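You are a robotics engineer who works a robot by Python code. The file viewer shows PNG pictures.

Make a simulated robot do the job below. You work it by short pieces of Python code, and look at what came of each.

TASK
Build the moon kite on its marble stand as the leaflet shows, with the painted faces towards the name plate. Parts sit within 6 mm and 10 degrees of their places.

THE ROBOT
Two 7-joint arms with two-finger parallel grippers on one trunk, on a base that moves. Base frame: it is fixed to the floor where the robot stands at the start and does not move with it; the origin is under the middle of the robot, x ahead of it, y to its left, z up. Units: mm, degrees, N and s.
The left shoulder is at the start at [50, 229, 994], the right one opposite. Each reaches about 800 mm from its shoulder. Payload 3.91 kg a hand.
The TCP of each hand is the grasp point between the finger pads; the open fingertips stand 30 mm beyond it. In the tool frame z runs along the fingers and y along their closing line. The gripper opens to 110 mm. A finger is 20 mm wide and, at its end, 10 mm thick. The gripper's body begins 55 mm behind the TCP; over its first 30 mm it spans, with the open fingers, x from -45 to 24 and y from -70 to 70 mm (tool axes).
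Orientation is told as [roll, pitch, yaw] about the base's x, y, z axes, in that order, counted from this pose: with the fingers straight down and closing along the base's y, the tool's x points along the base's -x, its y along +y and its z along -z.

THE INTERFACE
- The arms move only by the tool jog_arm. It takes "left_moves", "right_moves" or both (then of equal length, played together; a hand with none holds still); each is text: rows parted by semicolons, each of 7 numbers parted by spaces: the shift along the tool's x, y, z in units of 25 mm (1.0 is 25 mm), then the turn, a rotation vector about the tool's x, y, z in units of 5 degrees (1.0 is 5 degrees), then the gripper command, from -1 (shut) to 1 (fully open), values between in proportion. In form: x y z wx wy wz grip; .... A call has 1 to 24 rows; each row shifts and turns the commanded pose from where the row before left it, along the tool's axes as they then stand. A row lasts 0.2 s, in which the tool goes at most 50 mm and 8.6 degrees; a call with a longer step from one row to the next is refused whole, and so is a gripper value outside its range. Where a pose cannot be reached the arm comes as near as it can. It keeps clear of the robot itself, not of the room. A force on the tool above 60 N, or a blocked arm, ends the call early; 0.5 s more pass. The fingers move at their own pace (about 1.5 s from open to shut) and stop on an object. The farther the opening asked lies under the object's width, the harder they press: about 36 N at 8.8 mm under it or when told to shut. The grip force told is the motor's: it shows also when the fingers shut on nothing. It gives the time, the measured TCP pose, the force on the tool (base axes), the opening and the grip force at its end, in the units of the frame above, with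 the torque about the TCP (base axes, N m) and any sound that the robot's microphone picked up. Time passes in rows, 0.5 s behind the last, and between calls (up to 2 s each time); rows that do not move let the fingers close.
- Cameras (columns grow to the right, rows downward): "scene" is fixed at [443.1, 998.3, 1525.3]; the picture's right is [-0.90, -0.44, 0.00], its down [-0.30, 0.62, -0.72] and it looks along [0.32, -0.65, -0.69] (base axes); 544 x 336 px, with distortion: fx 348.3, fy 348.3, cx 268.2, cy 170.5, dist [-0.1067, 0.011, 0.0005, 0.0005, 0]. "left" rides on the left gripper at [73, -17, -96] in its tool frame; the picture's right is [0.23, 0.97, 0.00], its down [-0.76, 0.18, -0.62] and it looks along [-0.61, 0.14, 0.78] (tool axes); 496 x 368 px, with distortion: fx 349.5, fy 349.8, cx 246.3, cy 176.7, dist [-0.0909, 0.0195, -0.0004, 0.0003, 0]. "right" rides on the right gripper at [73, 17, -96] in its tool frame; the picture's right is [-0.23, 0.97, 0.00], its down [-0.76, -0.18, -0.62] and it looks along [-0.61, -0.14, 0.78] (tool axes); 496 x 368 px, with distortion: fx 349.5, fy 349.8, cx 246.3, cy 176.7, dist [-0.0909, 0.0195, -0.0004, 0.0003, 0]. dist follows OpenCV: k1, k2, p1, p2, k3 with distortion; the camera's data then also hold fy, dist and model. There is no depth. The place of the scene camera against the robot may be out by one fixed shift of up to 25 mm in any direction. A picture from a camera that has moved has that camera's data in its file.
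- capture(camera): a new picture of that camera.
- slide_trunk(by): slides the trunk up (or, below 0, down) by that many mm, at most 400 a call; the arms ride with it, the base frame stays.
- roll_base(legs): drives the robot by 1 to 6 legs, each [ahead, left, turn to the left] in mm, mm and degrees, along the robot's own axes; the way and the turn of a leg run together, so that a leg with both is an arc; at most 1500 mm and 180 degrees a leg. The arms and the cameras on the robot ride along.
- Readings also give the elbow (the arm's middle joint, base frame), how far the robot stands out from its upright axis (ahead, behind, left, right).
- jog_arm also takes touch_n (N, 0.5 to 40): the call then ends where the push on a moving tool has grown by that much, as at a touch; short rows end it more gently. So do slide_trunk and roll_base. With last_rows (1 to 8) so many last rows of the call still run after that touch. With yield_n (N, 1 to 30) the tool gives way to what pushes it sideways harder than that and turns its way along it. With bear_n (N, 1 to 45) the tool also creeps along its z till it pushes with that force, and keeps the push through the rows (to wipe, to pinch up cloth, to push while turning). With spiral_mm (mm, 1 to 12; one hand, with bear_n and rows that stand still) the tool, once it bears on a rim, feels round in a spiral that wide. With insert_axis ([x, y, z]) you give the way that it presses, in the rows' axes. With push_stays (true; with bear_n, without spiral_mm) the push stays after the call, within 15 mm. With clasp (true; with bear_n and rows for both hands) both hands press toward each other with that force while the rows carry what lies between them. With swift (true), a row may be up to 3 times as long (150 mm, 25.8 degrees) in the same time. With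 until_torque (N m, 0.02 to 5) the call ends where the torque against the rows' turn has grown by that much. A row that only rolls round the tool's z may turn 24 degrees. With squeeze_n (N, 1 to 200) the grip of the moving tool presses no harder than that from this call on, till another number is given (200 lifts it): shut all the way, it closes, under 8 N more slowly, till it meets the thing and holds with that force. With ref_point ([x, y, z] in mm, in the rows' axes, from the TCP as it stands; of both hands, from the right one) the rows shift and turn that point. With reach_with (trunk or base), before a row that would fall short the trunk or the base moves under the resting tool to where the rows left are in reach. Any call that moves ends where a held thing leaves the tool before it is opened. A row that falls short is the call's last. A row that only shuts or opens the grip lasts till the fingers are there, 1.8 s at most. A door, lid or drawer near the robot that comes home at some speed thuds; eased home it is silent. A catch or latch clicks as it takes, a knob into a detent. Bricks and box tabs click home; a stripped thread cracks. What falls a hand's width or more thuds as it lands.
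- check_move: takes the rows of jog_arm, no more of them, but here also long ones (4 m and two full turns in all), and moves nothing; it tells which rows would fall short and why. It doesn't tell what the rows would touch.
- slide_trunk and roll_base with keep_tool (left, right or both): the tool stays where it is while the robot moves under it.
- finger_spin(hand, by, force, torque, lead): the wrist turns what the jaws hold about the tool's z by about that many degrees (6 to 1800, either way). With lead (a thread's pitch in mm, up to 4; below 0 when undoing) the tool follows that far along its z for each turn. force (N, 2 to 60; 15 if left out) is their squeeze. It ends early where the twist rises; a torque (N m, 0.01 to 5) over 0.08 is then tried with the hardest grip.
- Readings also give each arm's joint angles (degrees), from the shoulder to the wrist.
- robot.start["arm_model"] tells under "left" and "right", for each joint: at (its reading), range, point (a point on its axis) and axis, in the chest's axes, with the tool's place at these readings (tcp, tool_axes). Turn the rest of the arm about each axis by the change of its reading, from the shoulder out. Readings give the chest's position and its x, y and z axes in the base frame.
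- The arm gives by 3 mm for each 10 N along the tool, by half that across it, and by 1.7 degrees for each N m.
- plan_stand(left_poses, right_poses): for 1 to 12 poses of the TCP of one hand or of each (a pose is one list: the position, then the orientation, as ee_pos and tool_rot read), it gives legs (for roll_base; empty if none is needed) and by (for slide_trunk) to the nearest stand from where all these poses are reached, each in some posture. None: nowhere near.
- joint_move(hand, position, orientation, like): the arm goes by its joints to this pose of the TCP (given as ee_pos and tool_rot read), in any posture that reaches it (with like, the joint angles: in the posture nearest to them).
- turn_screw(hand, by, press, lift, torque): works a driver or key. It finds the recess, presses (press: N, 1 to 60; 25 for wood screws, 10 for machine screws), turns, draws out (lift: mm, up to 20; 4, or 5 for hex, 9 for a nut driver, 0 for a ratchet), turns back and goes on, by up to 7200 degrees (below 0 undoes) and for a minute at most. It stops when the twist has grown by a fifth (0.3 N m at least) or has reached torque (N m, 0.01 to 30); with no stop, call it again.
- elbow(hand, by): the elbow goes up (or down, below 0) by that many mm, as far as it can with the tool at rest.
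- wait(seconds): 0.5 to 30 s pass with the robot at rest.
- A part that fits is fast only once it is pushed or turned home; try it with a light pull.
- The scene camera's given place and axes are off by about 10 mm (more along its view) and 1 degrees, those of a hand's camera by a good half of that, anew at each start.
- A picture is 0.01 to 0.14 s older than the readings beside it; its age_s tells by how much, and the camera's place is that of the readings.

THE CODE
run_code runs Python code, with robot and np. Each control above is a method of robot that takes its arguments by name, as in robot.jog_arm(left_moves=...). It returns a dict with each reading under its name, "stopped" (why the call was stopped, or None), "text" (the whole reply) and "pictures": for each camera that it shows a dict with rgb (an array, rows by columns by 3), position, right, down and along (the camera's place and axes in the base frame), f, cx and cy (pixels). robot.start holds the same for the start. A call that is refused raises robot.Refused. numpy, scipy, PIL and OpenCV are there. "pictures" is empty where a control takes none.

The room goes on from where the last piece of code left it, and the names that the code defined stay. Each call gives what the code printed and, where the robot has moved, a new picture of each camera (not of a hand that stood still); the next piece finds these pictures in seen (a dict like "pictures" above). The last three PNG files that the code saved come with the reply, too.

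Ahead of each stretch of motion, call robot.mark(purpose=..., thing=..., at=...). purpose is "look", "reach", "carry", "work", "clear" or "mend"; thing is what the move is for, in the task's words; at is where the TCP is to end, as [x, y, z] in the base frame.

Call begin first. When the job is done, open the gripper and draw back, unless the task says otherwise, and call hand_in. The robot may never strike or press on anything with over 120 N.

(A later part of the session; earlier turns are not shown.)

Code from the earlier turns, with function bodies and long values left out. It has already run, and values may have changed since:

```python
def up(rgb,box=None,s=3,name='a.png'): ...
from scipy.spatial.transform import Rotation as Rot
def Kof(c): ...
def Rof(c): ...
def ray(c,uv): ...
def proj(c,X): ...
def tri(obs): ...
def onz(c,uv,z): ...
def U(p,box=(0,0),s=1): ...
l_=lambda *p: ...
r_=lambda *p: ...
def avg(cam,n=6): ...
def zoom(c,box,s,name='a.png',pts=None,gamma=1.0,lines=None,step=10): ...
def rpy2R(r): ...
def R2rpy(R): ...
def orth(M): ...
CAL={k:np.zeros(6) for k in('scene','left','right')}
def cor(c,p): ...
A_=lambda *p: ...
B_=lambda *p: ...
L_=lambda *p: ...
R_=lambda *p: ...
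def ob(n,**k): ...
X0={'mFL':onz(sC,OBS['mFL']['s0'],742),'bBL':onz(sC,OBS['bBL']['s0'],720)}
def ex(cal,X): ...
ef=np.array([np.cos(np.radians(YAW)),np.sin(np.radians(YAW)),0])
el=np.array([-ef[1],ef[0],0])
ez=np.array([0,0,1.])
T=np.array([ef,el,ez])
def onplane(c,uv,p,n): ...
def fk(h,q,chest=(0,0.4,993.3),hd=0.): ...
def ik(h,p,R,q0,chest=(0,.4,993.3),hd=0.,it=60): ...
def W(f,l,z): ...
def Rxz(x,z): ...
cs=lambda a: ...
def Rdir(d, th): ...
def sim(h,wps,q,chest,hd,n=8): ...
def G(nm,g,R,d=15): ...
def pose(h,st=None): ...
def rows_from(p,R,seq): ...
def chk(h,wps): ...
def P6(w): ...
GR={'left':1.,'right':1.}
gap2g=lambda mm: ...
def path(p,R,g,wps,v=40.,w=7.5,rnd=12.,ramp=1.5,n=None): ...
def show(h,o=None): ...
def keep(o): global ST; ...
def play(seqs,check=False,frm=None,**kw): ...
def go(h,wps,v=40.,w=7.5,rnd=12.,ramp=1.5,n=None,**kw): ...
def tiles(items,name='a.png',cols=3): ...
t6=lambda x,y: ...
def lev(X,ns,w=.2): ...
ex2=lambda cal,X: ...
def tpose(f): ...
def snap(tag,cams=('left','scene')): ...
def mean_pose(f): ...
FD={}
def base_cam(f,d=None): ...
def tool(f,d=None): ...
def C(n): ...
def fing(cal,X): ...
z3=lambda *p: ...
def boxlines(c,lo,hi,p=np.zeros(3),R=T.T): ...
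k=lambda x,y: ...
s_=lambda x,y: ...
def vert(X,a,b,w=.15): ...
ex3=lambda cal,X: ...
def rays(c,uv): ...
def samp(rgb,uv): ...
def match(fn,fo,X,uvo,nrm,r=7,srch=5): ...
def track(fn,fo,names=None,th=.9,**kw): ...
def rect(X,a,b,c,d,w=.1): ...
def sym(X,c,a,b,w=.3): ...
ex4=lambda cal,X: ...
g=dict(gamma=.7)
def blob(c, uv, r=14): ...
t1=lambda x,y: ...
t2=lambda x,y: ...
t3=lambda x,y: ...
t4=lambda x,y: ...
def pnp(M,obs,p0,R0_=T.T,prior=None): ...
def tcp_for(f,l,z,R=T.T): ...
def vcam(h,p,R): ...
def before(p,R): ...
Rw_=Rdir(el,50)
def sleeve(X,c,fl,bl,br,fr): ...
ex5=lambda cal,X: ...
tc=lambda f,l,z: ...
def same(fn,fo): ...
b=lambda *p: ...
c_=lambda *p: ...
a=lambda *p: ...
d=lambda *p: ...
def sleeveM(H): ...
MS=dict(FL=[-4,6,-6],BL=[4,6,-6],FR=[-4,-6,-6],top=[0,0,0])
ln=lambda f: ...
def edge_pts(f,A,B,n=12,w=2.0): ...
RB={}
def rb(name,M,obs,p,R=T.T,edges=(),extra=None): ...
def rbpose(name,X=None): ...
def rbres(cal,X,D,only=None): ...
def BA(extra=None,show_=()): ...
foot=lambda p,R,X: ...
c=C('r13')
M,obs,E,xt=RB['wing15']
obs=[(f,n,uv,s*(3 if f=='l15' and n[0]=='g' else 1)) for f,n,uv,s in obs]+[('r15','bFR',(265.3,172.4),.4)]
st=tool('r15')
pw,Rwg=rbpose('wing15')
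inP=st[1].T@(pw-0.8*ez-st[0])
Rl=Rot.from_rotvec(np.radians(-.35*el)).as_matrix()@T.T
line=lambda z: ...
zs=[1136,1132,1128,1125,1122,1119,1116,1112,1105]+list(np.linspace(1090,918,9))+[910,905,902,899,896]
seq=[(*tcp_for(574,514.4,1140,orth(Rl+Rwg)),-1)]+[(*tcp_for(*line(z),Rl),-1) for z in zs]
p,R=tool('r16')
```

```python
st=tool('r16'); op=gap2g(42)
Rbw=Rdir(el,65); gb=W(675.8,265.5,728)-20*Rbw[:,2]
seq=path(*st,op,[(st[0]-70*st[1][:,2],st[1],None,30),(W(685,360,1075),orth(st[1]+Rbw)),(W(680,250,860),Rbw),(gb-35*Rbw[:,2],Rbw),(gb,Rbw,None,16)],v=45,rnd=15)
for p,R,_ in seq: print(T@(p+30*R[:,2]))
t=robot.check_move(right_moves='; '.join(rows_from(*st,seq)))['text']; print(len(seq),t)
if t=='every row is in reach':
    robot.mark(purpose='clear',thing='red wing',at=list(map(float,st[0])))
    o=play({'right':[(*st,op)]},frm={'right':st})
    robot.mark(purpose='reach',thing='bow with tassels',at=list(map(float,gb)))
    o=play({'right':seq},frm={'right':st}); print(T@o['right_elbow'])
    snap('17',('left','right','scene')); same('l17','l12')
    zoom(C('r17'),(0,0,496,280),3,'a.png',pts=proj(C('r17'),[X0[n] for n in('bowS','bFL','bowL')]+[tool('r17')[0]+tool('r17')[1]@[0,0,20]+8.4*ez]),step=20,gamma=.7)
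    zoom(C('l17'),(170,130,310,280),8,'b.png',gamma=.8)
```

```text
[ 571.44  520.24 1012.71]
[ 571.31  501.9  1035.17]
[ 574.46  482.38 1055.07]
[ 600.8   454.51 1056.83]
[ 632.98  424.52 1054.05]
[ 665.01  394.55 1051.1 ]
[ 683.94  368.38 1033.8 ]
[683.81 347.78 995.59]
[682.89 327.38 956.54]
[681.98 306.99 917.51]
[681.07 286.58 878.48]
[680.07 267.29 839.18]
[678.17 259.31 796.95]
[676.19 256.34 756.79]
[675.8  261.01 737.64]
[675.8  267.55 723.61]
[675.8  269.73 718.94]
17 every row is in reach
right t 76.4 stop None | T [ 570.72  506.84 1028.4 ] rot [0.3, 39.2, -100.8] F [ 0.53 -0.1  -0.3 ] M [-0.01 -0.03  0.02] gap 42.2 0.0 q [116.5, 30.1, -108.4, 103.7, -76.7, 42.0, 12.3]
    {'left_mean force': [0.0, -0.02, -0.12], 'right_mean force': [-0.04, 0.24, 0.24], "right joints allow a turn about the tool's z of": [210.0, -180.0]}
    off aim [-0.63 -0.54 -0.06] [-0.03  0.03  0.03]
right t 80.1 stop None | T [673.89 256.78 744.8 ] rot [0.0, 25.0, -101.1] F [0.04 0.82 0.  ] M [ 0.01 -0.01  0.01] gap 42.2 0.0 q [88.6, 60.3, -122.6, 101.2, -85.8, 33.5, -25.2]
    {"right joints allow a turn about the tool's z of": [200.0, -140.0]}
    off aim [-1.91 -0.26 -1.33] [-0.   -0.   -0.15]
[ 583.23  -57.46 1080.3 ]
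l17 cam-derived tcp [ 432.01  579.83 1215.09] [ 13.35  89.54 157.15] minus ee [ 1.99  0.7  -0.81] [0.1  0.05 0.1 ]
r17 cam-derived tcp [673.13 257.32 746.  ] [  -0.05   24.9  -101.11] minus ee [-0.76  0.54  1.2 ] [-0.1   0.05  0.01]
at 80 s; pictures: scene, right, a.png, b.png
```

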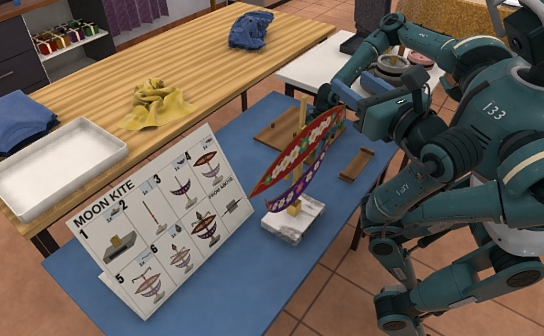

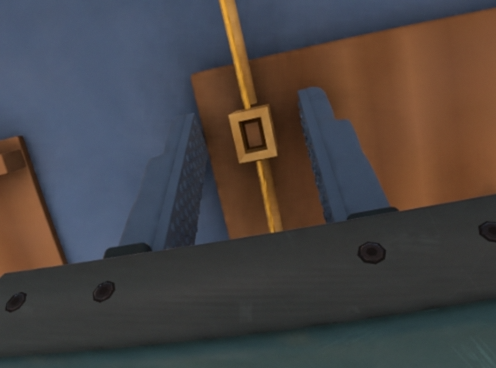

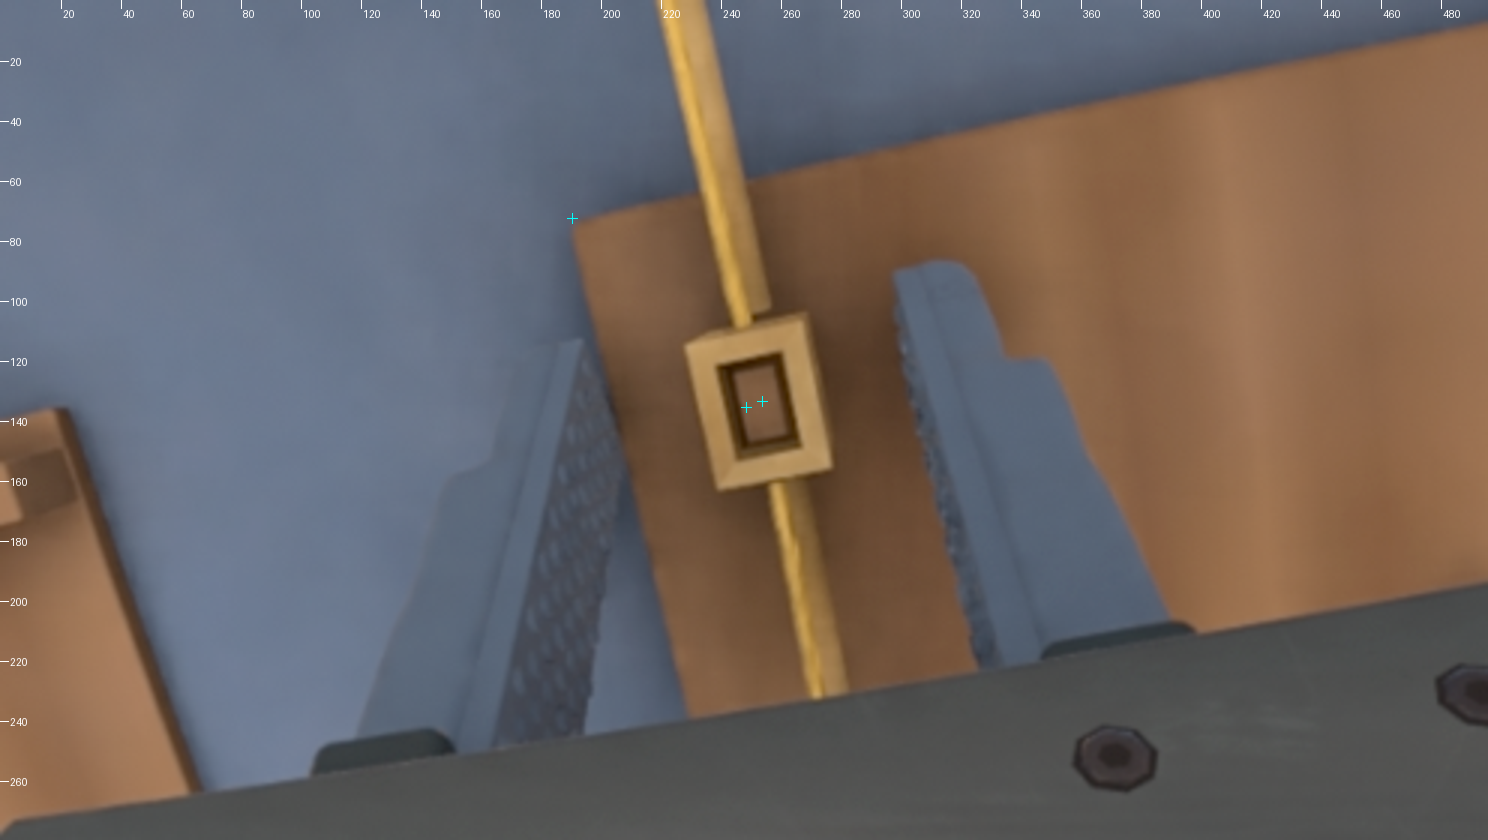

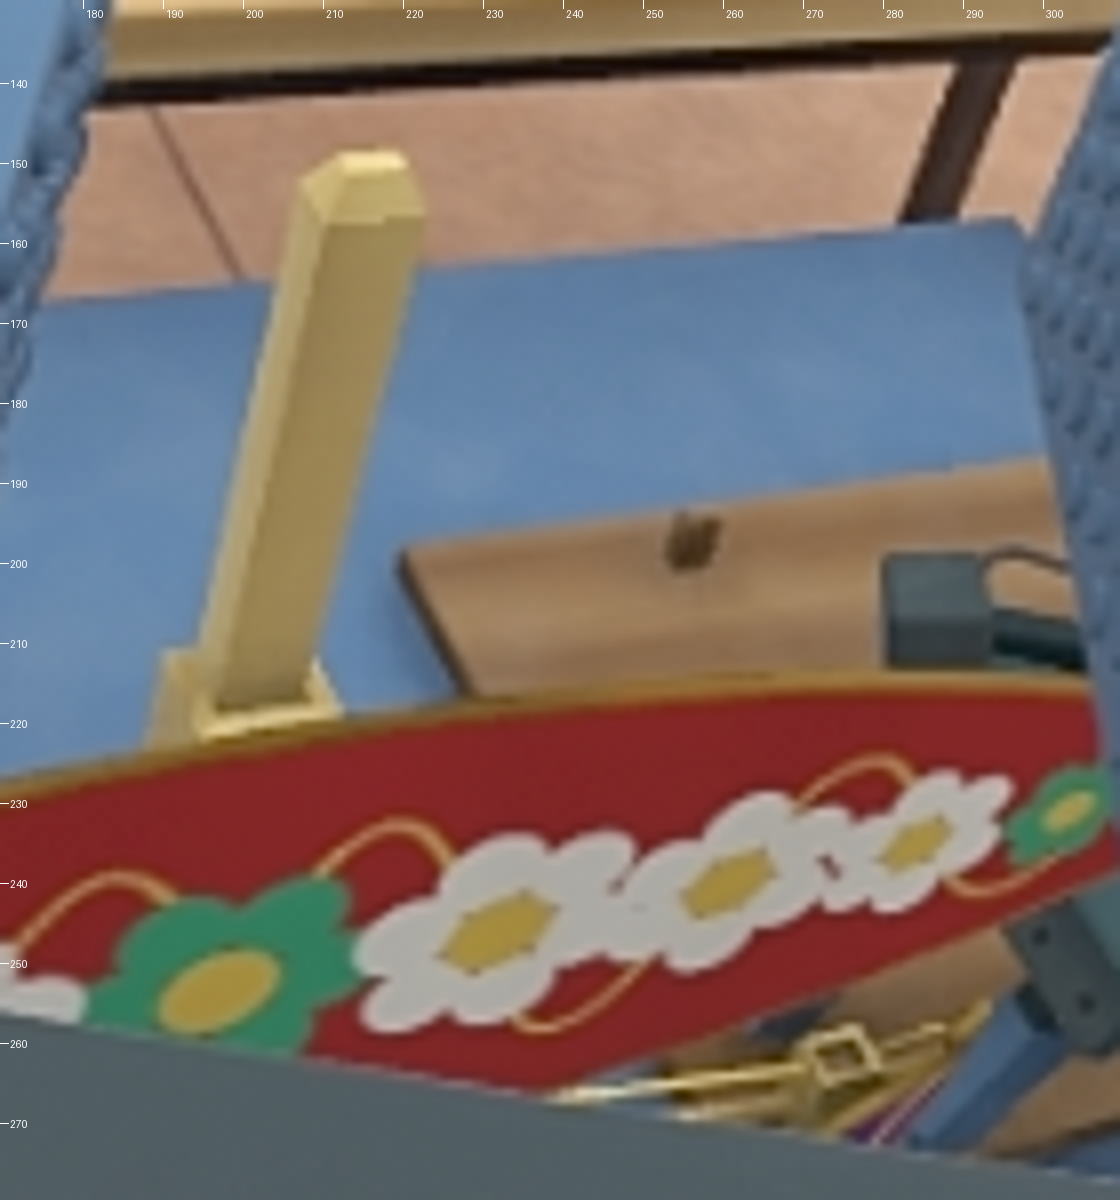

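```python
ob('bFL',r17=z3(572,223)); ob('bowS',r17=z3(759,406))
BA(ex5,['bowS'])
st=tool('r17'); print(T@st[0])
bs=X0['bowS']; gb=bs-8.4*ez-20*Rbw[:,2]
o=play({'right':[(gb,Rbw,gap2g(30)),(gb,Rbw,-1),(gb,Rbw,-1)]},frm={'right':st})
snap('18',('right',))
if 12<o['right_finger_gap']<17:
    st=(gb,Rbw); inP=Rbw.T@(bs-26.4*ez-gb); Rt=Rbw
    seq=path(*st,-1,[(gb+30*ez,Rt,None,8),(gb+70*ez,Rt,None,25),(tc(670,370,1125),Rt),(tc(590,497,1152),Rt),(tc(570.3,516.2,1149),Rt,None,20),(tc(570.3,516.2,1133),Rt,None,12)],v=46,rnd=14)
    for p,R,_ in seq: print(T@(p+R@inP))
    t=robot.check_move(right_moves='; '.join(rows_from(*st,seq)))['text']; print(len(seq),t)
    if t=='every row is in reach':
        robot.mark(purpose='carry',thing='bow with tassels',at=list(map(float,tc(571.3,516,1039.5))))
        o=play({'right':seq},frm={'right':st})
        snap('19',('left','right','scene')); same('l19','l12')
        tiles([(C('r18'),(205,85,295,185),8,g),(C('r19'),(205,85,295,185),8,g)],'a.png')
        zoom(C('l19'),(170,70,290,230),8,'b.png',gamma=.8)
```

```text
chi2 271.6812105206812 dof 371 {'scene': array([-8.9 ,  9.1 ,  6.21, -0.32,  0.2 ,  0.27]), 'left': array([-0.16, -1.6 , -1.13,  0.05,  0.31, -0.52]), 'right': array([-2.65,  3.98, -5.68, -0.16,  0.37,  0.37])}
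bowS [675.59 265.96 736.73] [0.25 0.26 0.42]
[673.81 257.43 745.44]
right t 81.2 stop None | T [676.58 257.61 747.8 ] rot [0.1, 25.2, -101.1] F [0.45 0.29 0.  ] M [0.03 0.01 0.02] gap 14.1 36.6 q [88.6, 60.3, -122.4, 100.9, -85.4, 33.7, -25.7]
    {'left_mean force': [0.08, 0.16, -0.27], 'right_mean force': [0.49, 0.01, 0.38], "right joints allow a turn about the tool's z of": [200.0, -140.0]}
    off aim [1.   0.1  1.35] [ 0.2  -0.09 -0.19]
r18 cam-derived tcp [674.52 256.28 746.47] [  -0.02   24.95 -101.13] minus ee [-2.06 -1.33 -1.33] [-0.25  0.11  0.03]
[675.59 265.96 712.93]
[675.59 265.96 720.75]
[675.59 265.96 728.56]
[675.59 265.96 736.49]
[675.59 265.96 752.52]
[675.54 266.81 778.04]
[674.99 277.08 817.16]
[674.29 290.06 860.16]
[673.6  303.04 903.17]
[672.9  316.02 946.18]
[672.2  329.   989.19]
[ 671.5   341.99 1032.2 ]
[ 670.81  354.97 1075.21]
[ 668.71  369.45 1116.07]
[ 650.14  401.53 1131.69]
[ 626.58  438.94 1139.66]
[ 603.05  476.24 1147.56]
[ 583.87  502.82 1150.94]
[ 571.82  514.72 1147.58]
[ 570.3   516.2  1136.91]
[ 570.3  516.2 1133. ]
21 every row is in reach
right t 85.8 stop None | T [ 572.46  506.26 1169.9 ] rot [0.1, 25.2, -101.1] F [-0.47  0.32  0.1 ] M [0.02 0.04 0.  ] gap 14.1 36.2 q [127.8, 19.0, -99.6, 78.9, -55.7, 75.0, 0.2]
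    {"right joints allow a turn about the tool's z of": [200.0, -180.0]}
    off aim [ 2.16 -1.49  0.77] [ 0.2  -0.09 -0.19]
l19 cam-derived tcp [ 432.02  579.82 1215.1 ] [ 13.56  89.55 157.35] minus ee [ 1.99  0.69 -0.8 ] [0.1  0.04 0.09]
r19 cam-derived tcp [ 573.58  505.96 1169.43] [   0.03   25.01 -101.13] minus ee [ 1.12 -0.3  -0.47] [-0.19  0.06 -0.  ]
at 86 s; pictures: scene, right, a.png, b.png
```

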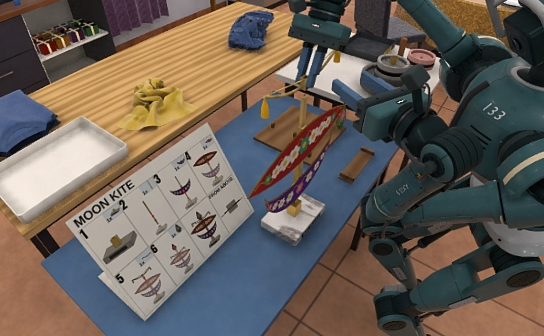

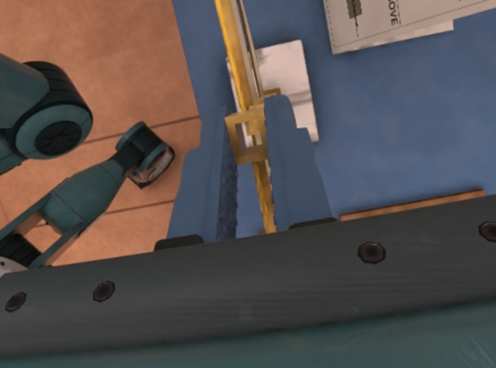

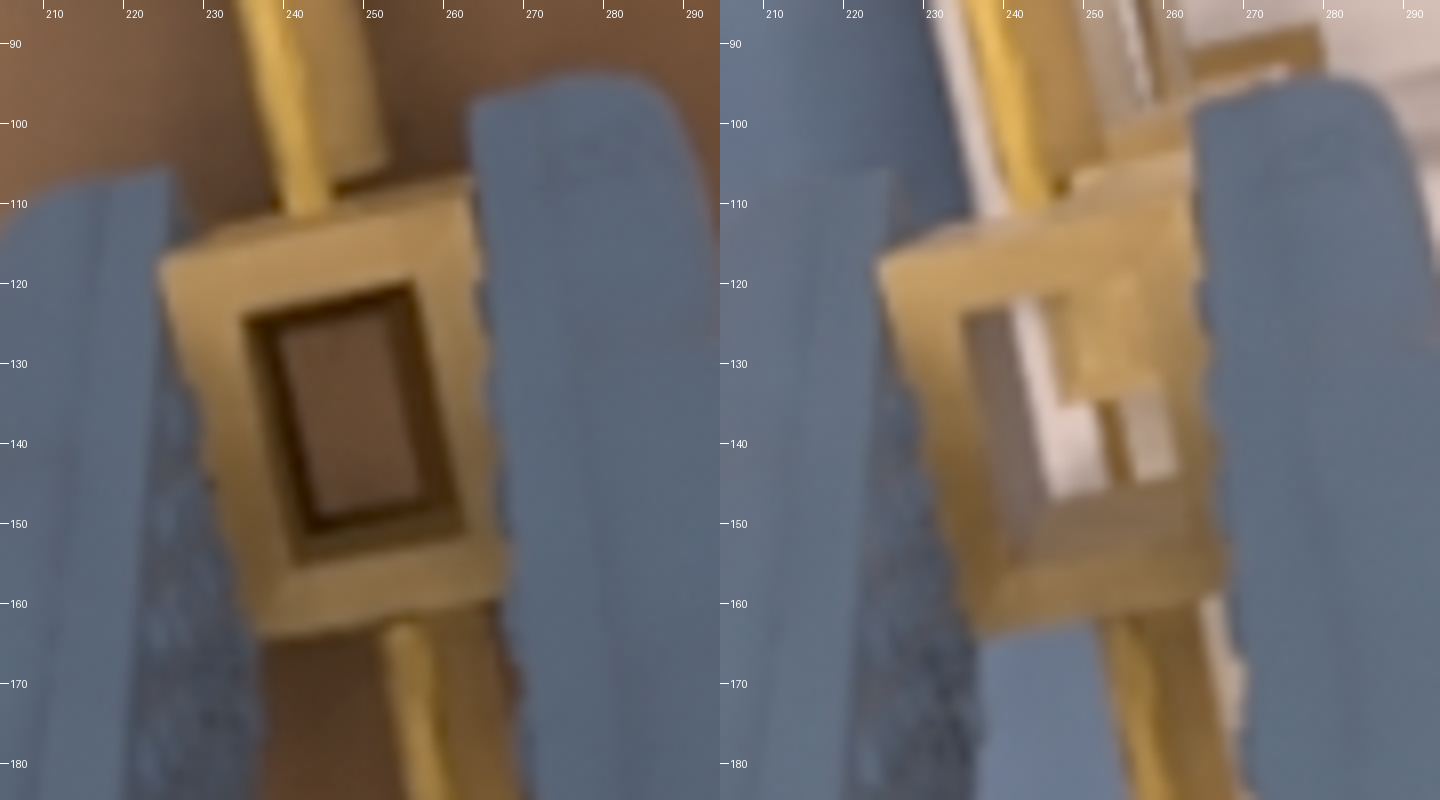

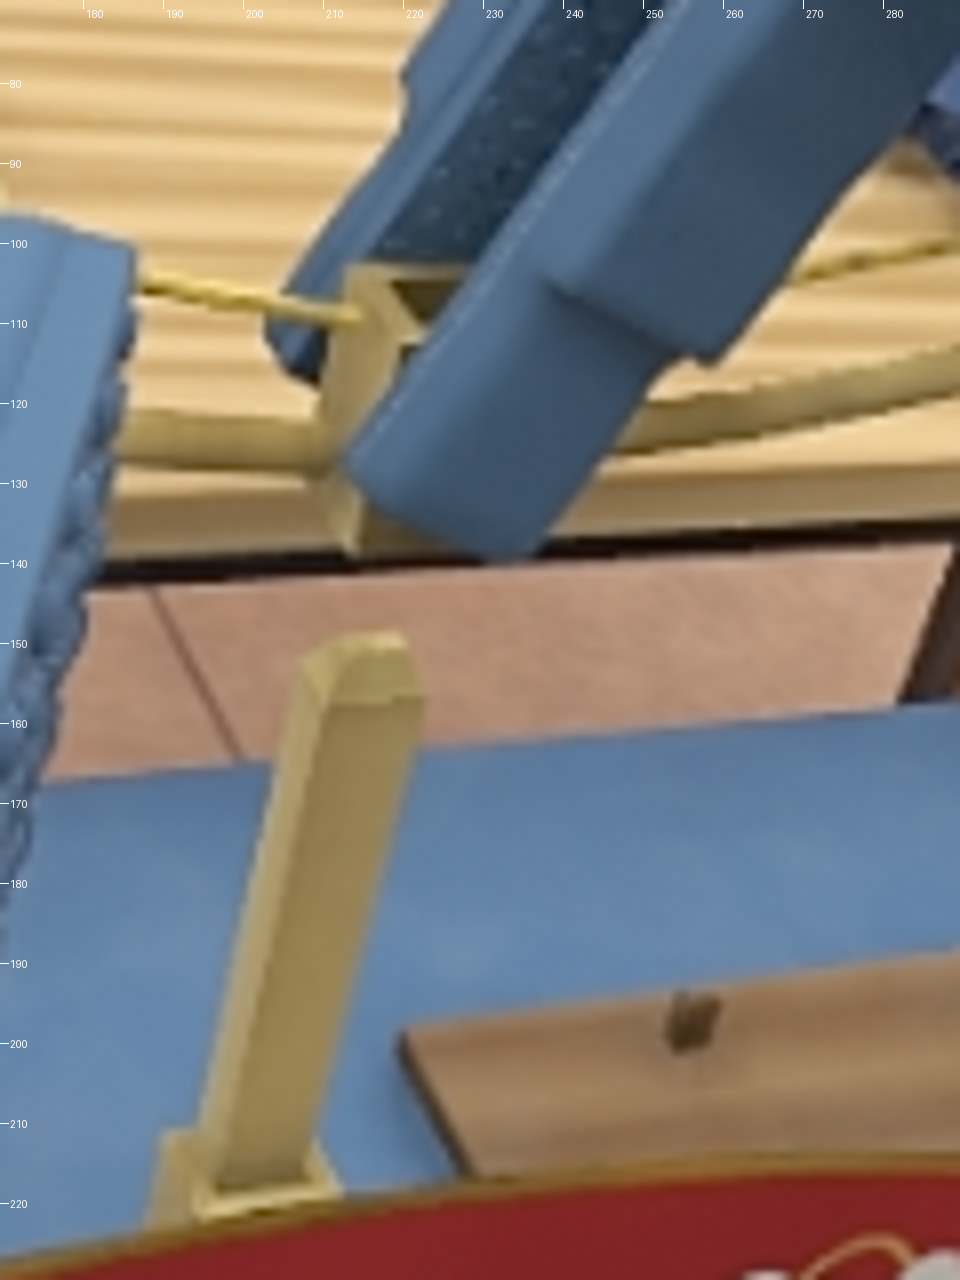

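```python
a=lambda x,y:U((x%720,y),(205,85),8); b=lambda *p:U(p,(170,70),8)
MB=sleeveM(26.4); MB['jFR']=[-4.35,-6.35,1]
pb,Rb2=pnp(MB,[('r19','iFL',a(241,317),.4),('r19','iBL',a(413,281),.4),('r19','iBR',a(468,532),.4),('r19','iFR',a(294,569),.4),('l19','bFL',b(353,556),.5),('l19','tBL',b(346,264),.5)],W(572,515,1133),prior=[5,5,5,.3,.3,.3])
ps,_=pnp(MS,[('r19','FR',a(1062,406),.6),('l19','FL',b(325,704),.4),('l19','FR',b(426,696),.4)],W(571,516,1121),prior=[5,5,5,.1,.1,.1])
p,R=tool('r19'); print(T@(p+R@inP))
```

```text
origin [ 573.02  513.77 1133.93] rot [-0.06  0.01  0.01] sd [0.15 0.15 0.31 0.29 0.3  0.26] 
 res [-1.03 -0.36  0.53 -0.92  0.3   1.28  0.26  0.63 -1.04  1.81 -0.48 -1.13  0.2  -0.25  0.19 -0.19  0.02  0.04]
origin [ 571.44  515.63 1120.05] rot [ 0. -0.  0.] sd [0.27 0.23 0.36 0.1  0.1  0.1 ] 
 res [-0.17  0.79 -0.59 -0.05 -0.31 -0.02  0.09 -0.07 -0.19  0.   -0.    0.01]
[ 573.09  514.63 1133.55]
at 86 s; pictures: none, as the robot has not moved
```

```python
st=tool('r19'); inP=st[1].T@(pb-st[0]); inR=st[1].T@Rb2
line=lambda z:(np.interp(z,[775,1120],[574.8,571.4]),np.interp(z,[775,1120],[516.1,515.6]),z)
zs=[1130,1126,1123,1120,1117,1113,1105,1095,1085,1075,1065,1055,1048,1043,1040,1037,1034,1032]
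seq=[(*tcp_for(*line(z),Rl),-1) for z in zs]
o=play({'right':seq},frm={'right':st},touch_n=6)
snap('20',('left','right','scene')); same('l20','l12')
p,R=tool('r20'); print('mouth',T@(p+R@inP))
zoom(C('l20'),(100,100,400,290),5,'a.png',gamma=.8,step=20)
tiles([(C('s15'),(325,95,360,135),16,g),(C('l8'),(390,238,450,280),10,g),(C('r11'),(0,0,496,300),1.3,g),(C('l11'),(0,0,496,300),1.3,g)],'b.png',2)
print(proj(C('r11'),[X0['headfl'],X0['headtip']]),proj(C('l11'),[X0['headfl'],X0['headtip']]))
```

```text
right t 91.3 stop stopped in row 18 (right hand): the force on the tool changed by as much as was asked; the commanded pose now lies on the row's line, as far along as the tool got | T [ 570.56  507.11 1072.9 ] rot [0.5, 25.4, -101.0] F [-1.04 -0.41  1.1 ] M [-0.01 -0.   -0.01] gap 14.1 36.3 q [121.9, 22.0, -105.4, 91.3, -63.5, 62.2, 5.5]
    {"right joints allow a turn about the tool's z of": [200.0, -180.0], 'stopped in row 18 (right hand)': "the force on the tool changed by as much as was asked; the commanded pose now lies on the row's line, as far along as the tool got"}
    off aim [-1.48 -0.92  5.17] [ 0.24 -0.04 -0.05]
l20 cam-derived tcp [ 431.94  579.69 1215.11] [ 13.57  89.56 157.35] minus ee [ 1.99  0.68 -0.79] [ 0.1   0.04 -0.02]
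r20 cam-derived tcp [ 570.35  506.36 1070.79] [   0.46   25.3  -100.89] minus ee [-0.21 -0.75 -2.11] [-0.1   0.04  0.12]
mouth [ 570.69  514.55 1036.14]
[[273.04 -49.8 ]
 [272.07 -83.02]] [[139.75 203.91]
 [141.31 176.97]]
at 91 s; pictures: scene, right, a.png, b.png
```

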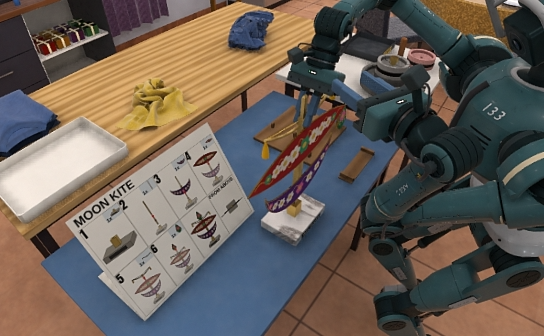

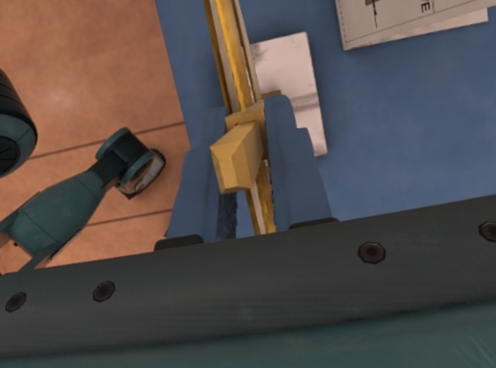

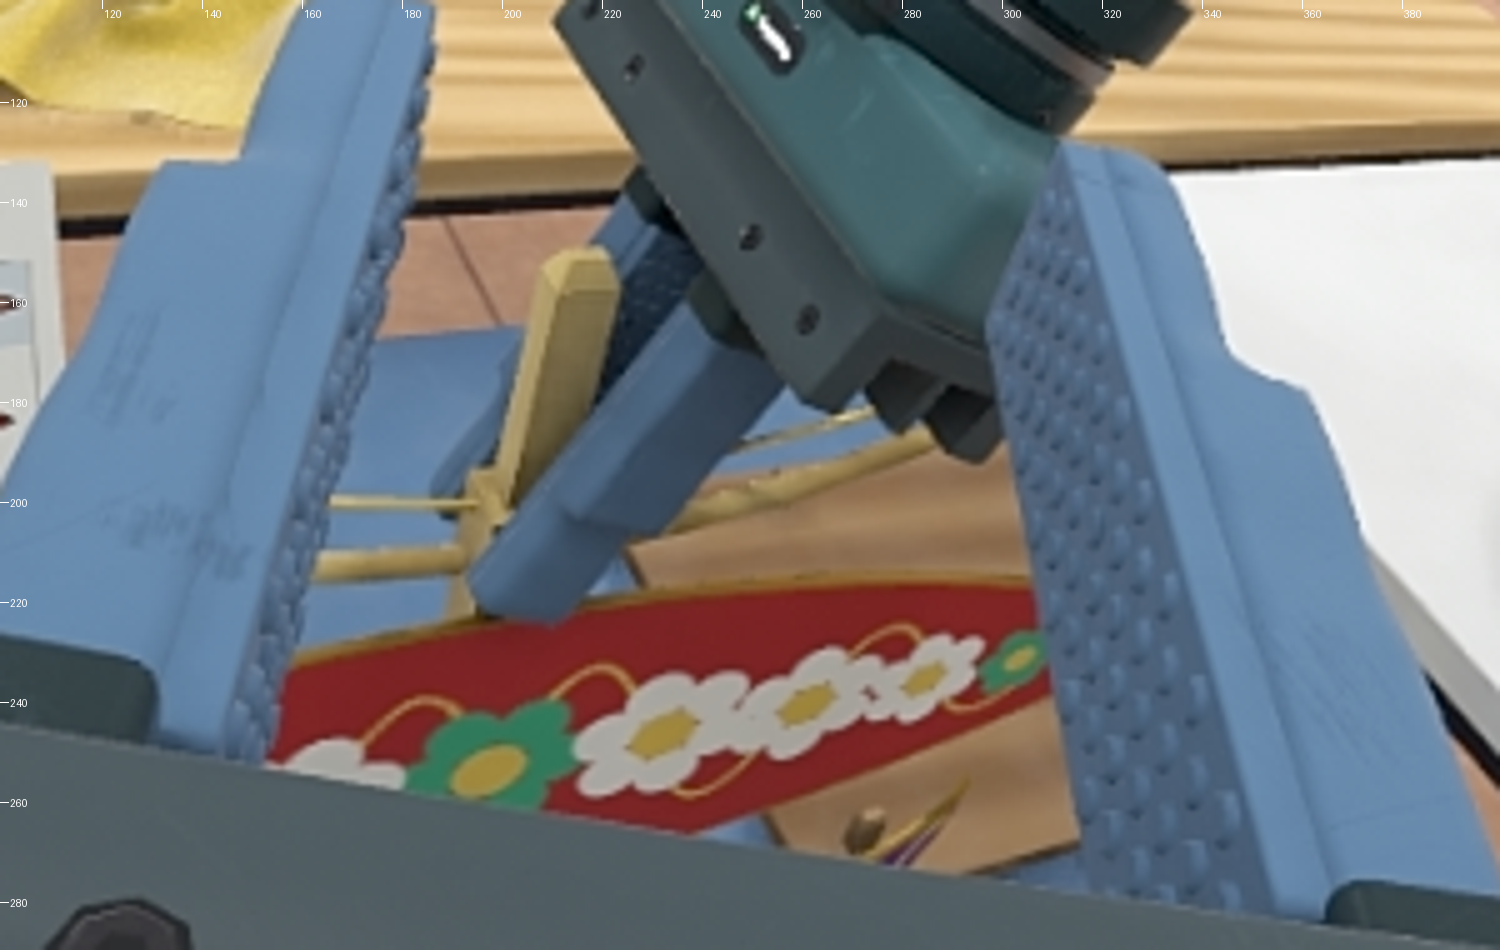

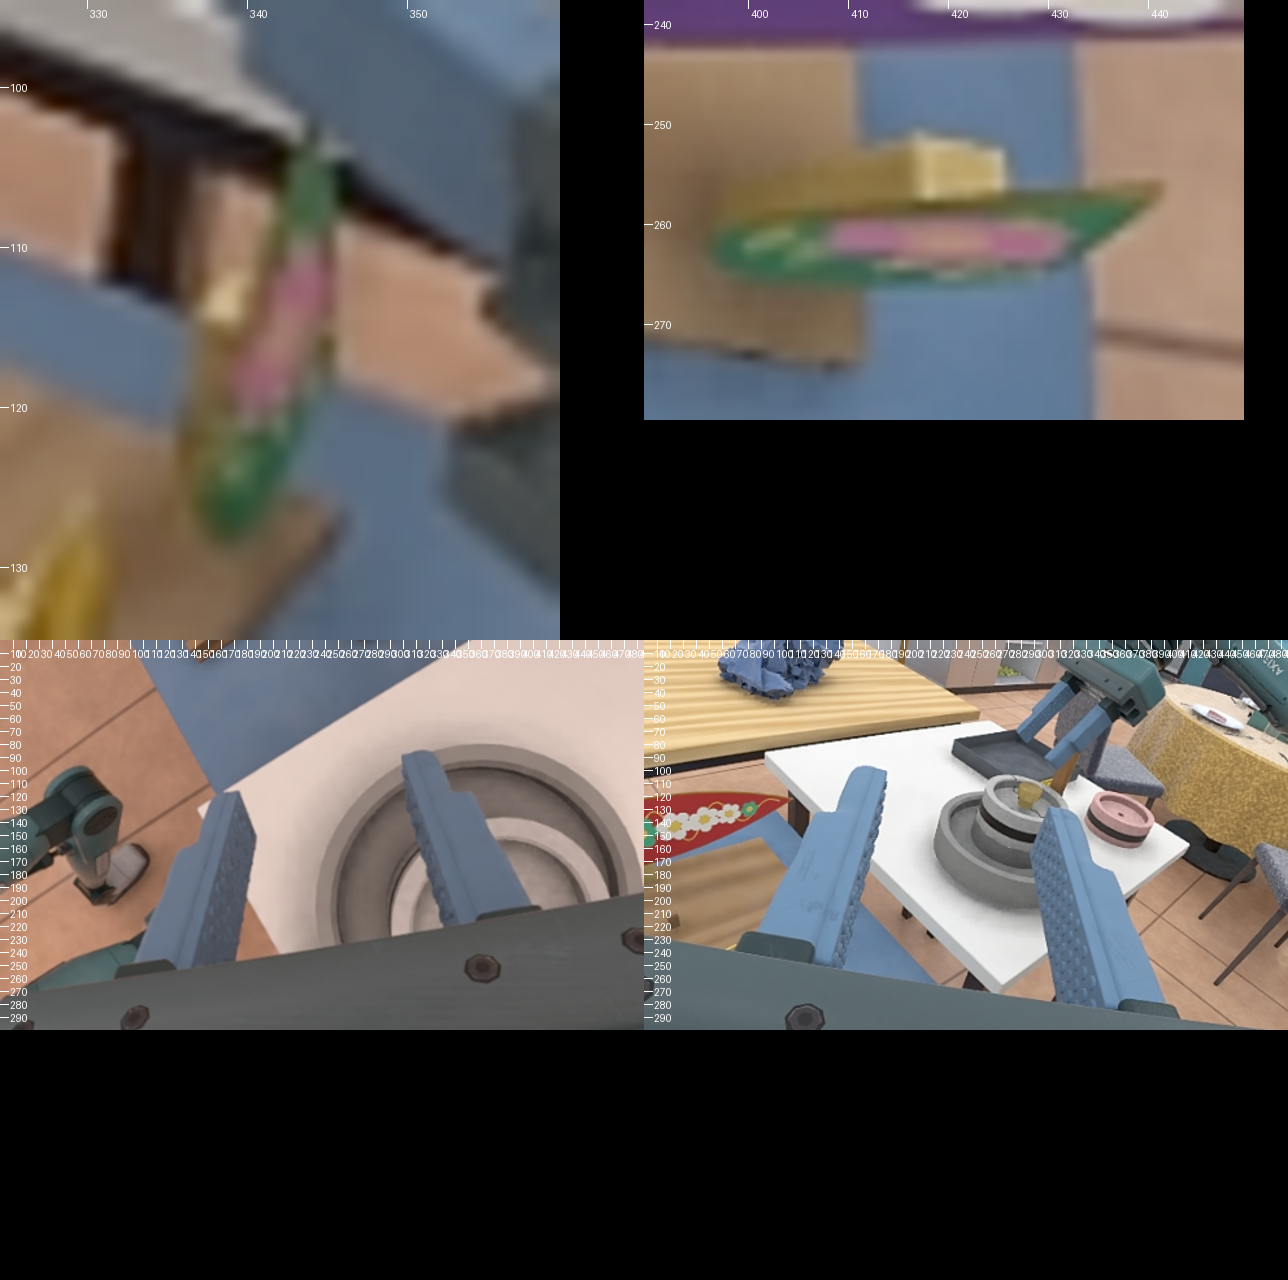

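```python
x,e=tri([(C('l8'),(421.2,254.8)),(C('s15'),(338.4,113.3))]); print('head socket top',T@x,e, T@onplane(C('l8'),(421.2,254.8),W(675.4,55.7,0),el))
x,e=tri([(C('s3'),(408,121.5)),(C('r11'),(152,127)),(C('l11'),(276,264))]); print('white corner',T@x,e)
print('white edge',T@onz(C('r0'),(245,230),x[2]),T@onz(C('r0'),(235,10),x[2]))
print('head outline',[T@onplane(C('r0'),R_(*p),X0['headfl'],ef) for p in[(212,690),(474,682),(335,617)]])
st=tool('r20'); op=gap2g(44)
Rh=Rdir(el,65); gh=W(674.0,55.7,762)-18*Rh[:,2]
seq=path(*st,op,[(st[0]-75*st[1][:,2],st[1],None,30),(W(670,370,1150),Rh),(W(674,60,930),Rh),(gh-85*Rh[:,2],Rh),(gh-45*Rh[:,2],Rh,None,22)],v=45,rnd=15)
for p,R,_ in seq: print(T@(p+30*R[:,2]),T@(p+R@[-45,0,-55]))
print(len(seq),robot.check_move(right_moves='; '.join(rows_from(*st,seq+[(gh,Rh,op)])))['text'])
```

```text
head socket top [678.87  56.24 773.88] [1.83 1.83] [677.17  55.7  774.54]
white corner [448.75 -44.86 779.69] [0.36 0.79 1.14]
white edge [804.08 -45.91 779.69] [497.96 -43.08 779.69]
head outline [array([664.97,  21.5 , 748.65]), array([664.97,  90.35, 749.18]), array([664.97,  59.81, 713.36])]
[ 570.63  515.46 1053.43] [ 569.92  438.4  1110.98]
[ 570.39  503.1  1079.52] [ 569.68  426.04 1137.07]
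[ 571.48  489.9  1104.58] [ 570.79  412.84 1162.14]
[ 592.06  464.45 1114.72] [ 591.51  387.47 1172.37]
[ 621.79  433.24 1117.84] [ 621.45  356.36 1175.63]
[ 651.43  401.97 1120.77] [ 651.3  325.2 1178.7]
[ 669.48  369.09 1112.57] [ 669.47  292.38 1170.58]
[ 670.63  333.88 1088.18] [ 670.63  257.17 1146.19]
[ 671.09  298.56 1063.12] [ 671.09  221.86 1121.13]
[ 671.54  263.25 1038.05] [ 671.54  186.54 1096.07]
[ 672.    227.94 1012.99] [ 672.    151.23 1071.01]
[672.45 192.62 987.93] [ 672.45  115.92 1045.95]
[672.91 157.31 962.87] [ 672.91   80.6  1020.89]
[673.36 122.   937.81] [673.36  45.29 995.83]
[673.81  86.95 912.5 ] [673.81  10.24 970.52]
[674.    58.65 880.74] [674.   -18.06 938.76]
[674.    35.75 844.63] [674.   -40.95 902.65]
[674.    30.08 817.63] [674.   -46.62 875.65]
[674.    38.77 798.3 ] [674.   -37.94 856.32]
[674.    41.75 791.91] [674.   -34.95 849.93]
20 every row is in reach
at 91 s; pictures: scene
```

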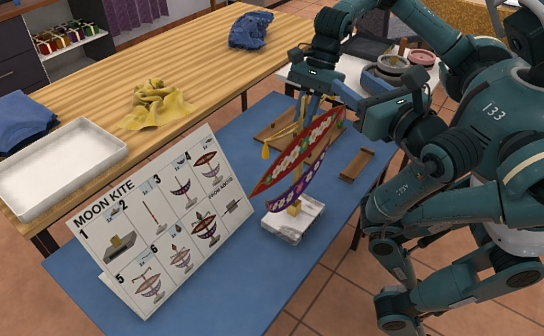

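```python
robot.mark(purpose='clear',thing='bow with tassels',at=list(map(float,st[0])))
o=play({'right':[(*st,op)]},frm={'right':st})
robot.mark(purpose='reach',thing='green head',at=list(map(float,gh)))
o=play({'right':seq},frm={'right':st}); print(T@o['right_elbow'])
snap('21',('left','right','scene')); same('l21','l12')
zoom(C('r21'),(140,0,360,220),6,'a.png',pts=proj(C('r21'),[X0[n] for n in('bFR','headtip')]),lines=boxlines(C('r21'),(-7.6,-9.6,0),(7.6,9.6,64),W(675.4,55.7,710.3)),step=20,gamma=.7)
zoom(C('l21'),(150,130,310,280),7,'b.png',gamma=.8)
```

```text
right t 92.1 stop None | T [ 570.54  507.21 1072.8 ] rot [0.5, 25.3, -101.0] F [-1.49 -0.19  0.1 ] M [ 0.04 -0.    0.  ] gap 44.0 0.0 q [121.9, 22.0, -105.4, 91.4, -63.5, 62.1, 5.5]
    {'left_mean force': [-0.06, 0.02, 0.1], 'right_mean force': [-0.1, -0.08, 0.28], "right joints allow a turn about the tool's z of": [200.0, -180.0]}
    off aim [0.08 0.48 0.95] [-0.05 -0.02 -0.06]
right t 96.5 stop None | T [674.39  29.95 819.4 ] rot [0.0, 24.9, -100.9] F [-0.02 -0.41  0.1 ] M [ 0.01 -0.02  0.  ] gap 44.0 0.0 q [108.2, 101.6, -124.3, 104.8, -75.0, 62.0, -63.2]
    {"right joints allow a turn about the tool's z of": [230.0, -110.0]}
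    off aim [0.39 0.87 0.3 ] [-0.1  -0.    0.05]
[ 428.36 -200.89 1067.9 ]
l21 cam-derived tcp [ 432.11  579.81 1214.91] [ 15.18  89.55 158.96] minus ee [ 1.89  0.64 -0.89] [ 0.11  0.04 -0.01]
r21 cam-derived tcp [672.99  29.15 818.49] [  -0.1    24.73 -100.97] minus ee [-1.4  -0.79 -0.91] [-0.17  0.09 -0.03]
at 96 s; pictures: scene, right, a.png, b.png
```

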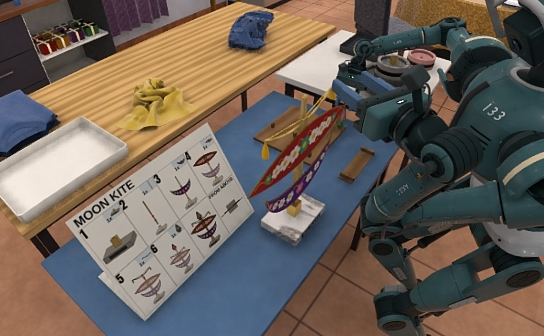

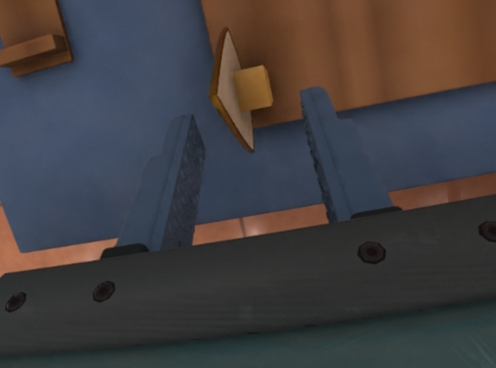

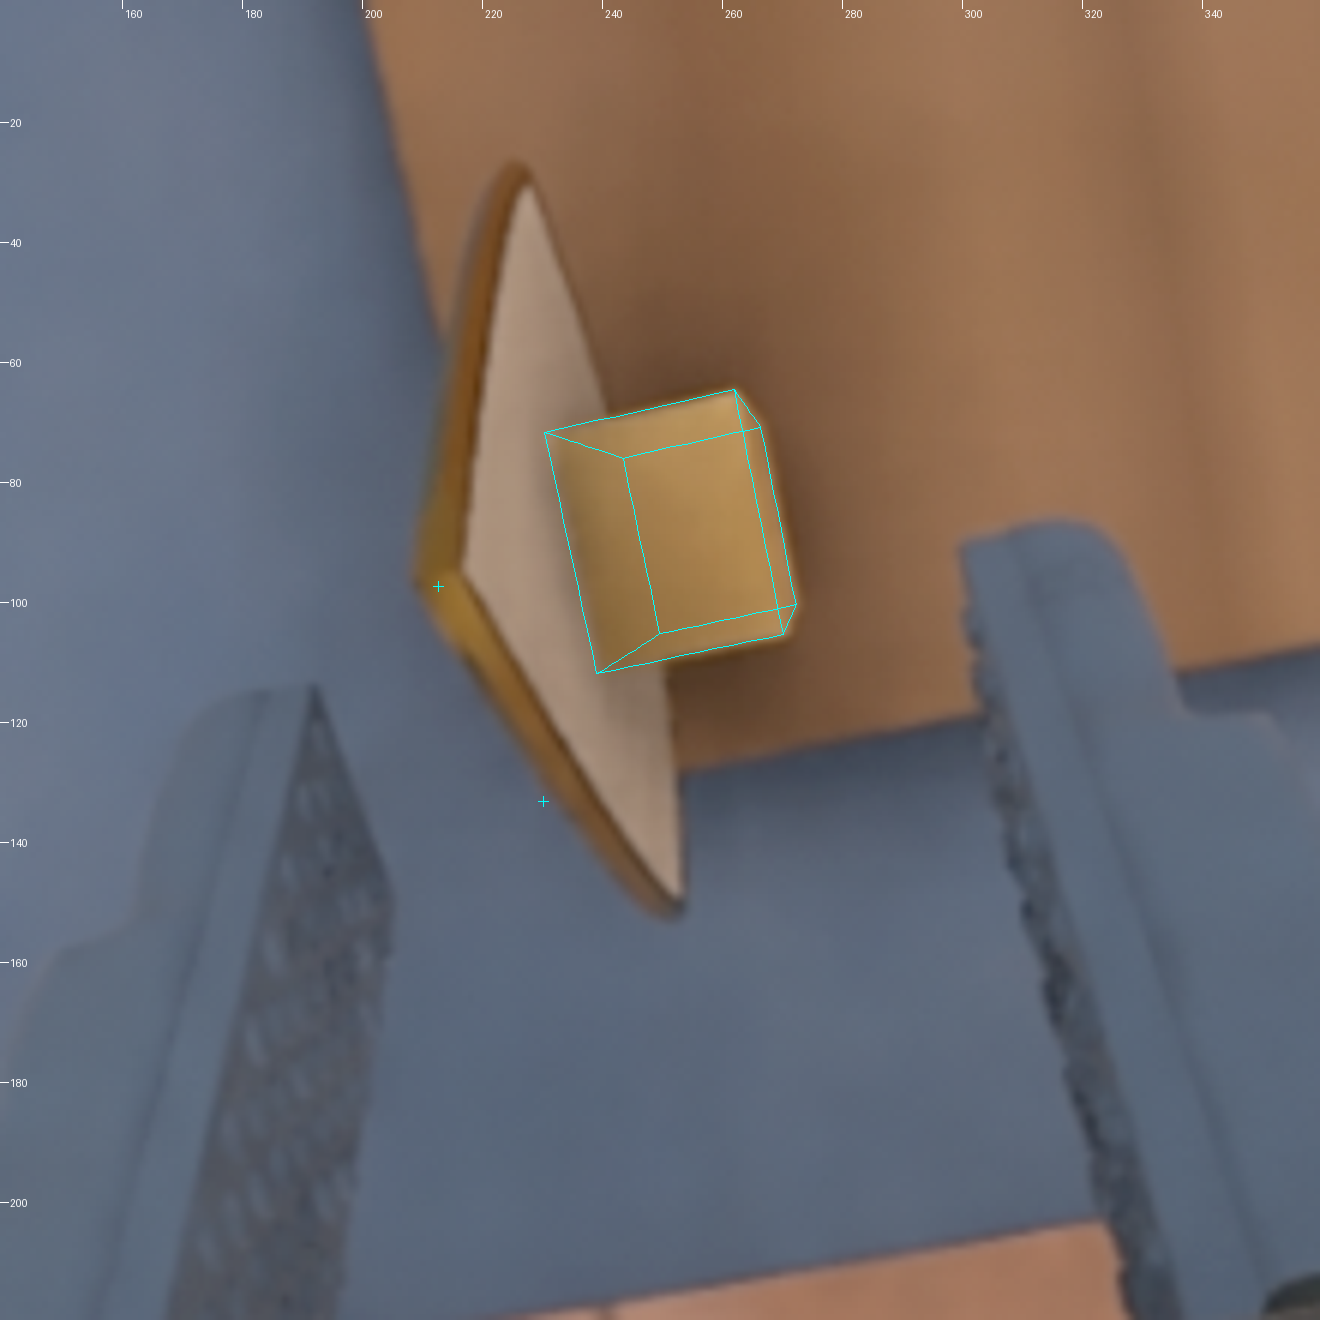

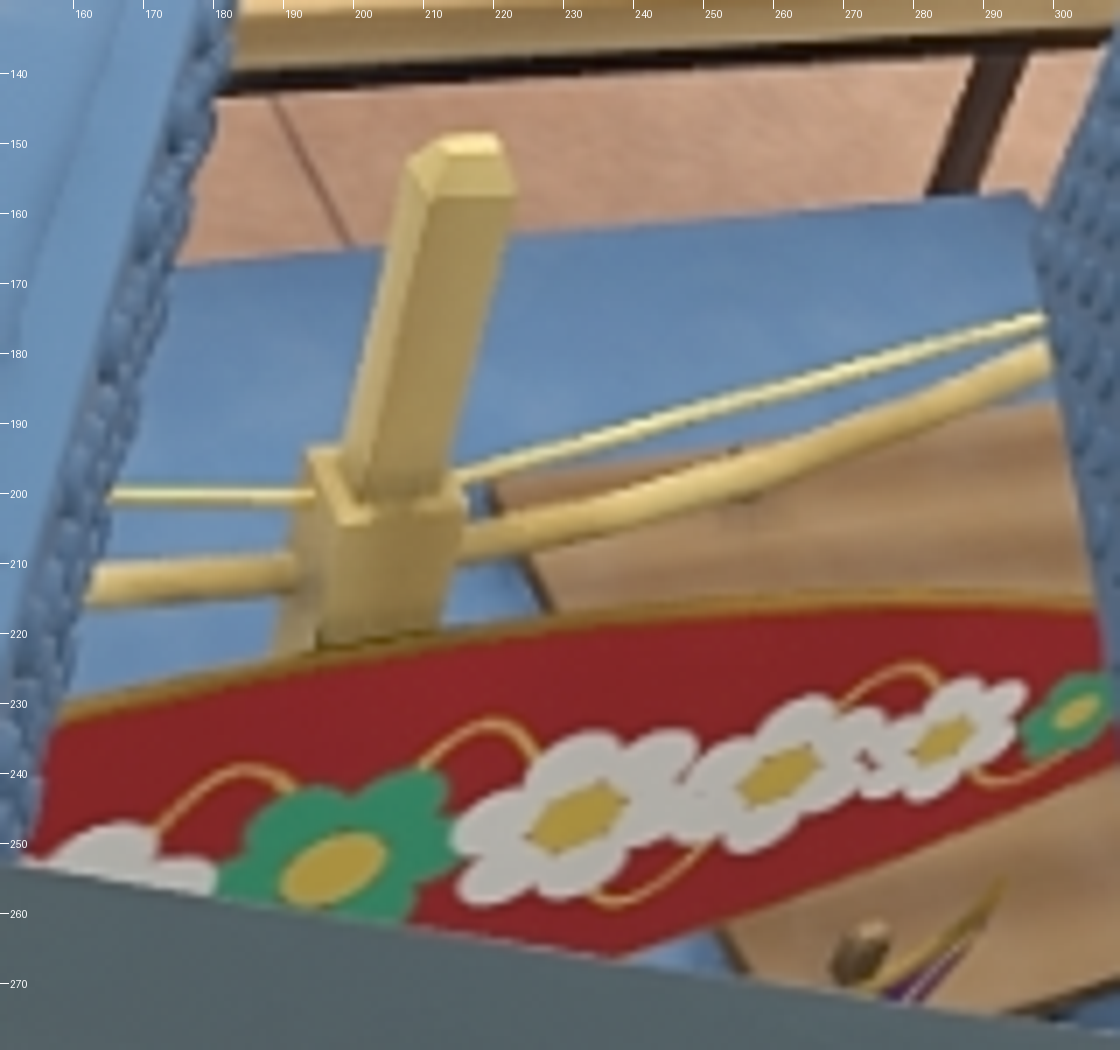

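```python
st=tool('r21'); gh=W(674.0,55.7,760.5)-18*Rh[:,2]
seq=path(*st,GR['right'],[(gh,Rh,gap2g(36))],v=16)
seq+=[(gh,Rh,gap2g(36)),(gh,Rh,-1),(gh,Rh,-1)]
o=play({'right':seq},frm={'right':st})
snap('22',('right',))
if o['stopped'] is None and 15<o['right_finger_gap']<19.5:
    st=tool('r22'); inP=st[1].T@(W(675.4,55.7,710.3)-st[0]); inP[1]=1.4; Rt=Rh
    seq=path(*st,-1,[(st[0]+30*ez,st[1],None,8),(st[0]+70*ez,st[1],None,25),(tc(665,335,1120),Rt),(tc(590,495,1152),Rt),(tc(571,515.5,1149),Rt,None,20),(tc(571,515.5,1133),Rt,None,12)],v=46,rnd=14)
    t=robot.check_move(right_moves='; '.join(rows_from(*st,seq[:24])))['text']; print(len(seq),t)
    if t=='every row is in reach':
        robot.mark(purpose='carry',thing='green head',at=list(map(float,tc(571.3,515.6,1064))))
        o=play({'right':seq},frm={'right':st})
        snap('23',('left','right','scene')); same('l23','l12')
        p,R=tool('r23'); print('mouth',T@(p+R@inP))
        ln=lambda f:dict(gamma=.7,lines=boxlines(C(f),(-7.6,-9.6,0),(7.6,9.6,64),p+R@inP))
        tiles([(C('r22'),(185,50,305,230),5,g),(C('r23'),(185,50,305,230),5,g),(C('r23'),(185,50,305,230),5,ln('r23'))],'a.png')
        tiles([(C('l23'),(170,0,300,200),6,g),(C('l23'),(170,0,300,200),6,ln('l23'))],'b.png')
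        tiles([(C('s23'),(280,50,330,130),13,g),(C('s23'),(280,50,330,130),13,ln('s23'))],'c.png')
```

```text
right t 98.7 stop None | T [675.76  48.14 778.7 ] rot [-0.1, 24.9, -100.9] F [-0.3  -0.57  0.1 ] M [0.03 0.03 0.01] gap 17.7 35.6 q [97.6, 94.8, -124.4, 102.7, -72.1, 50.4, -64.1]
    {'left_mean force': [0.31, 0.03, -0.05], 'right_mean force': [0.09, 0.16, -0.08], "right joints allow a turn about the tool's z of": [230.0, -100.0]}
    off aim [1.76 0.05 1.89] [-0.1   0.09  0.09]
r22 cam-derived tcp [674.39  46.71 778.4 ] [  -0.09   24.72 -100.94] minus ee [-1.37 -1.43 -0.3 ] [-0.18 -0.   -0.04]
24 every row is in reach
right t 103.8 stop None | T [ 568.76  507.48 1203.7 ] rot [0.1, 25.4, -100.8] F [-0.22  0.06 -0.4 ] M [ 0.03 -0.03  0.02] gap 17.7 35.9 q [126.0, 17.6, -91.7, 74.1, -59.1, 82.0, 0.9]
    {"right joints allow a turn about the tool's z of": [200.0, -170.0]}
    off aim [-0.84  0.48  2.48] [ 0.4  -0.09  0.11]
l23 cam-derived tcp [ 432.01  579.81 1215.1 ] [ 13.39  89.55 157.18] minus ee [ 1.99  0.68 -0.8 ] [0.11 0.04 0.09]
r23 cam-derived tcp [ 569.49  506.37 1202.42] [   0.22   25.37 -100.84] minus ee [ 0.73 -1.11 -1.28] [-0.03 -0.11 -0.09]
mouth [ 570.69  515.89 1134.9 ]
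at 104 s; pictures: scene, right, a.png, b.png, c.png
```

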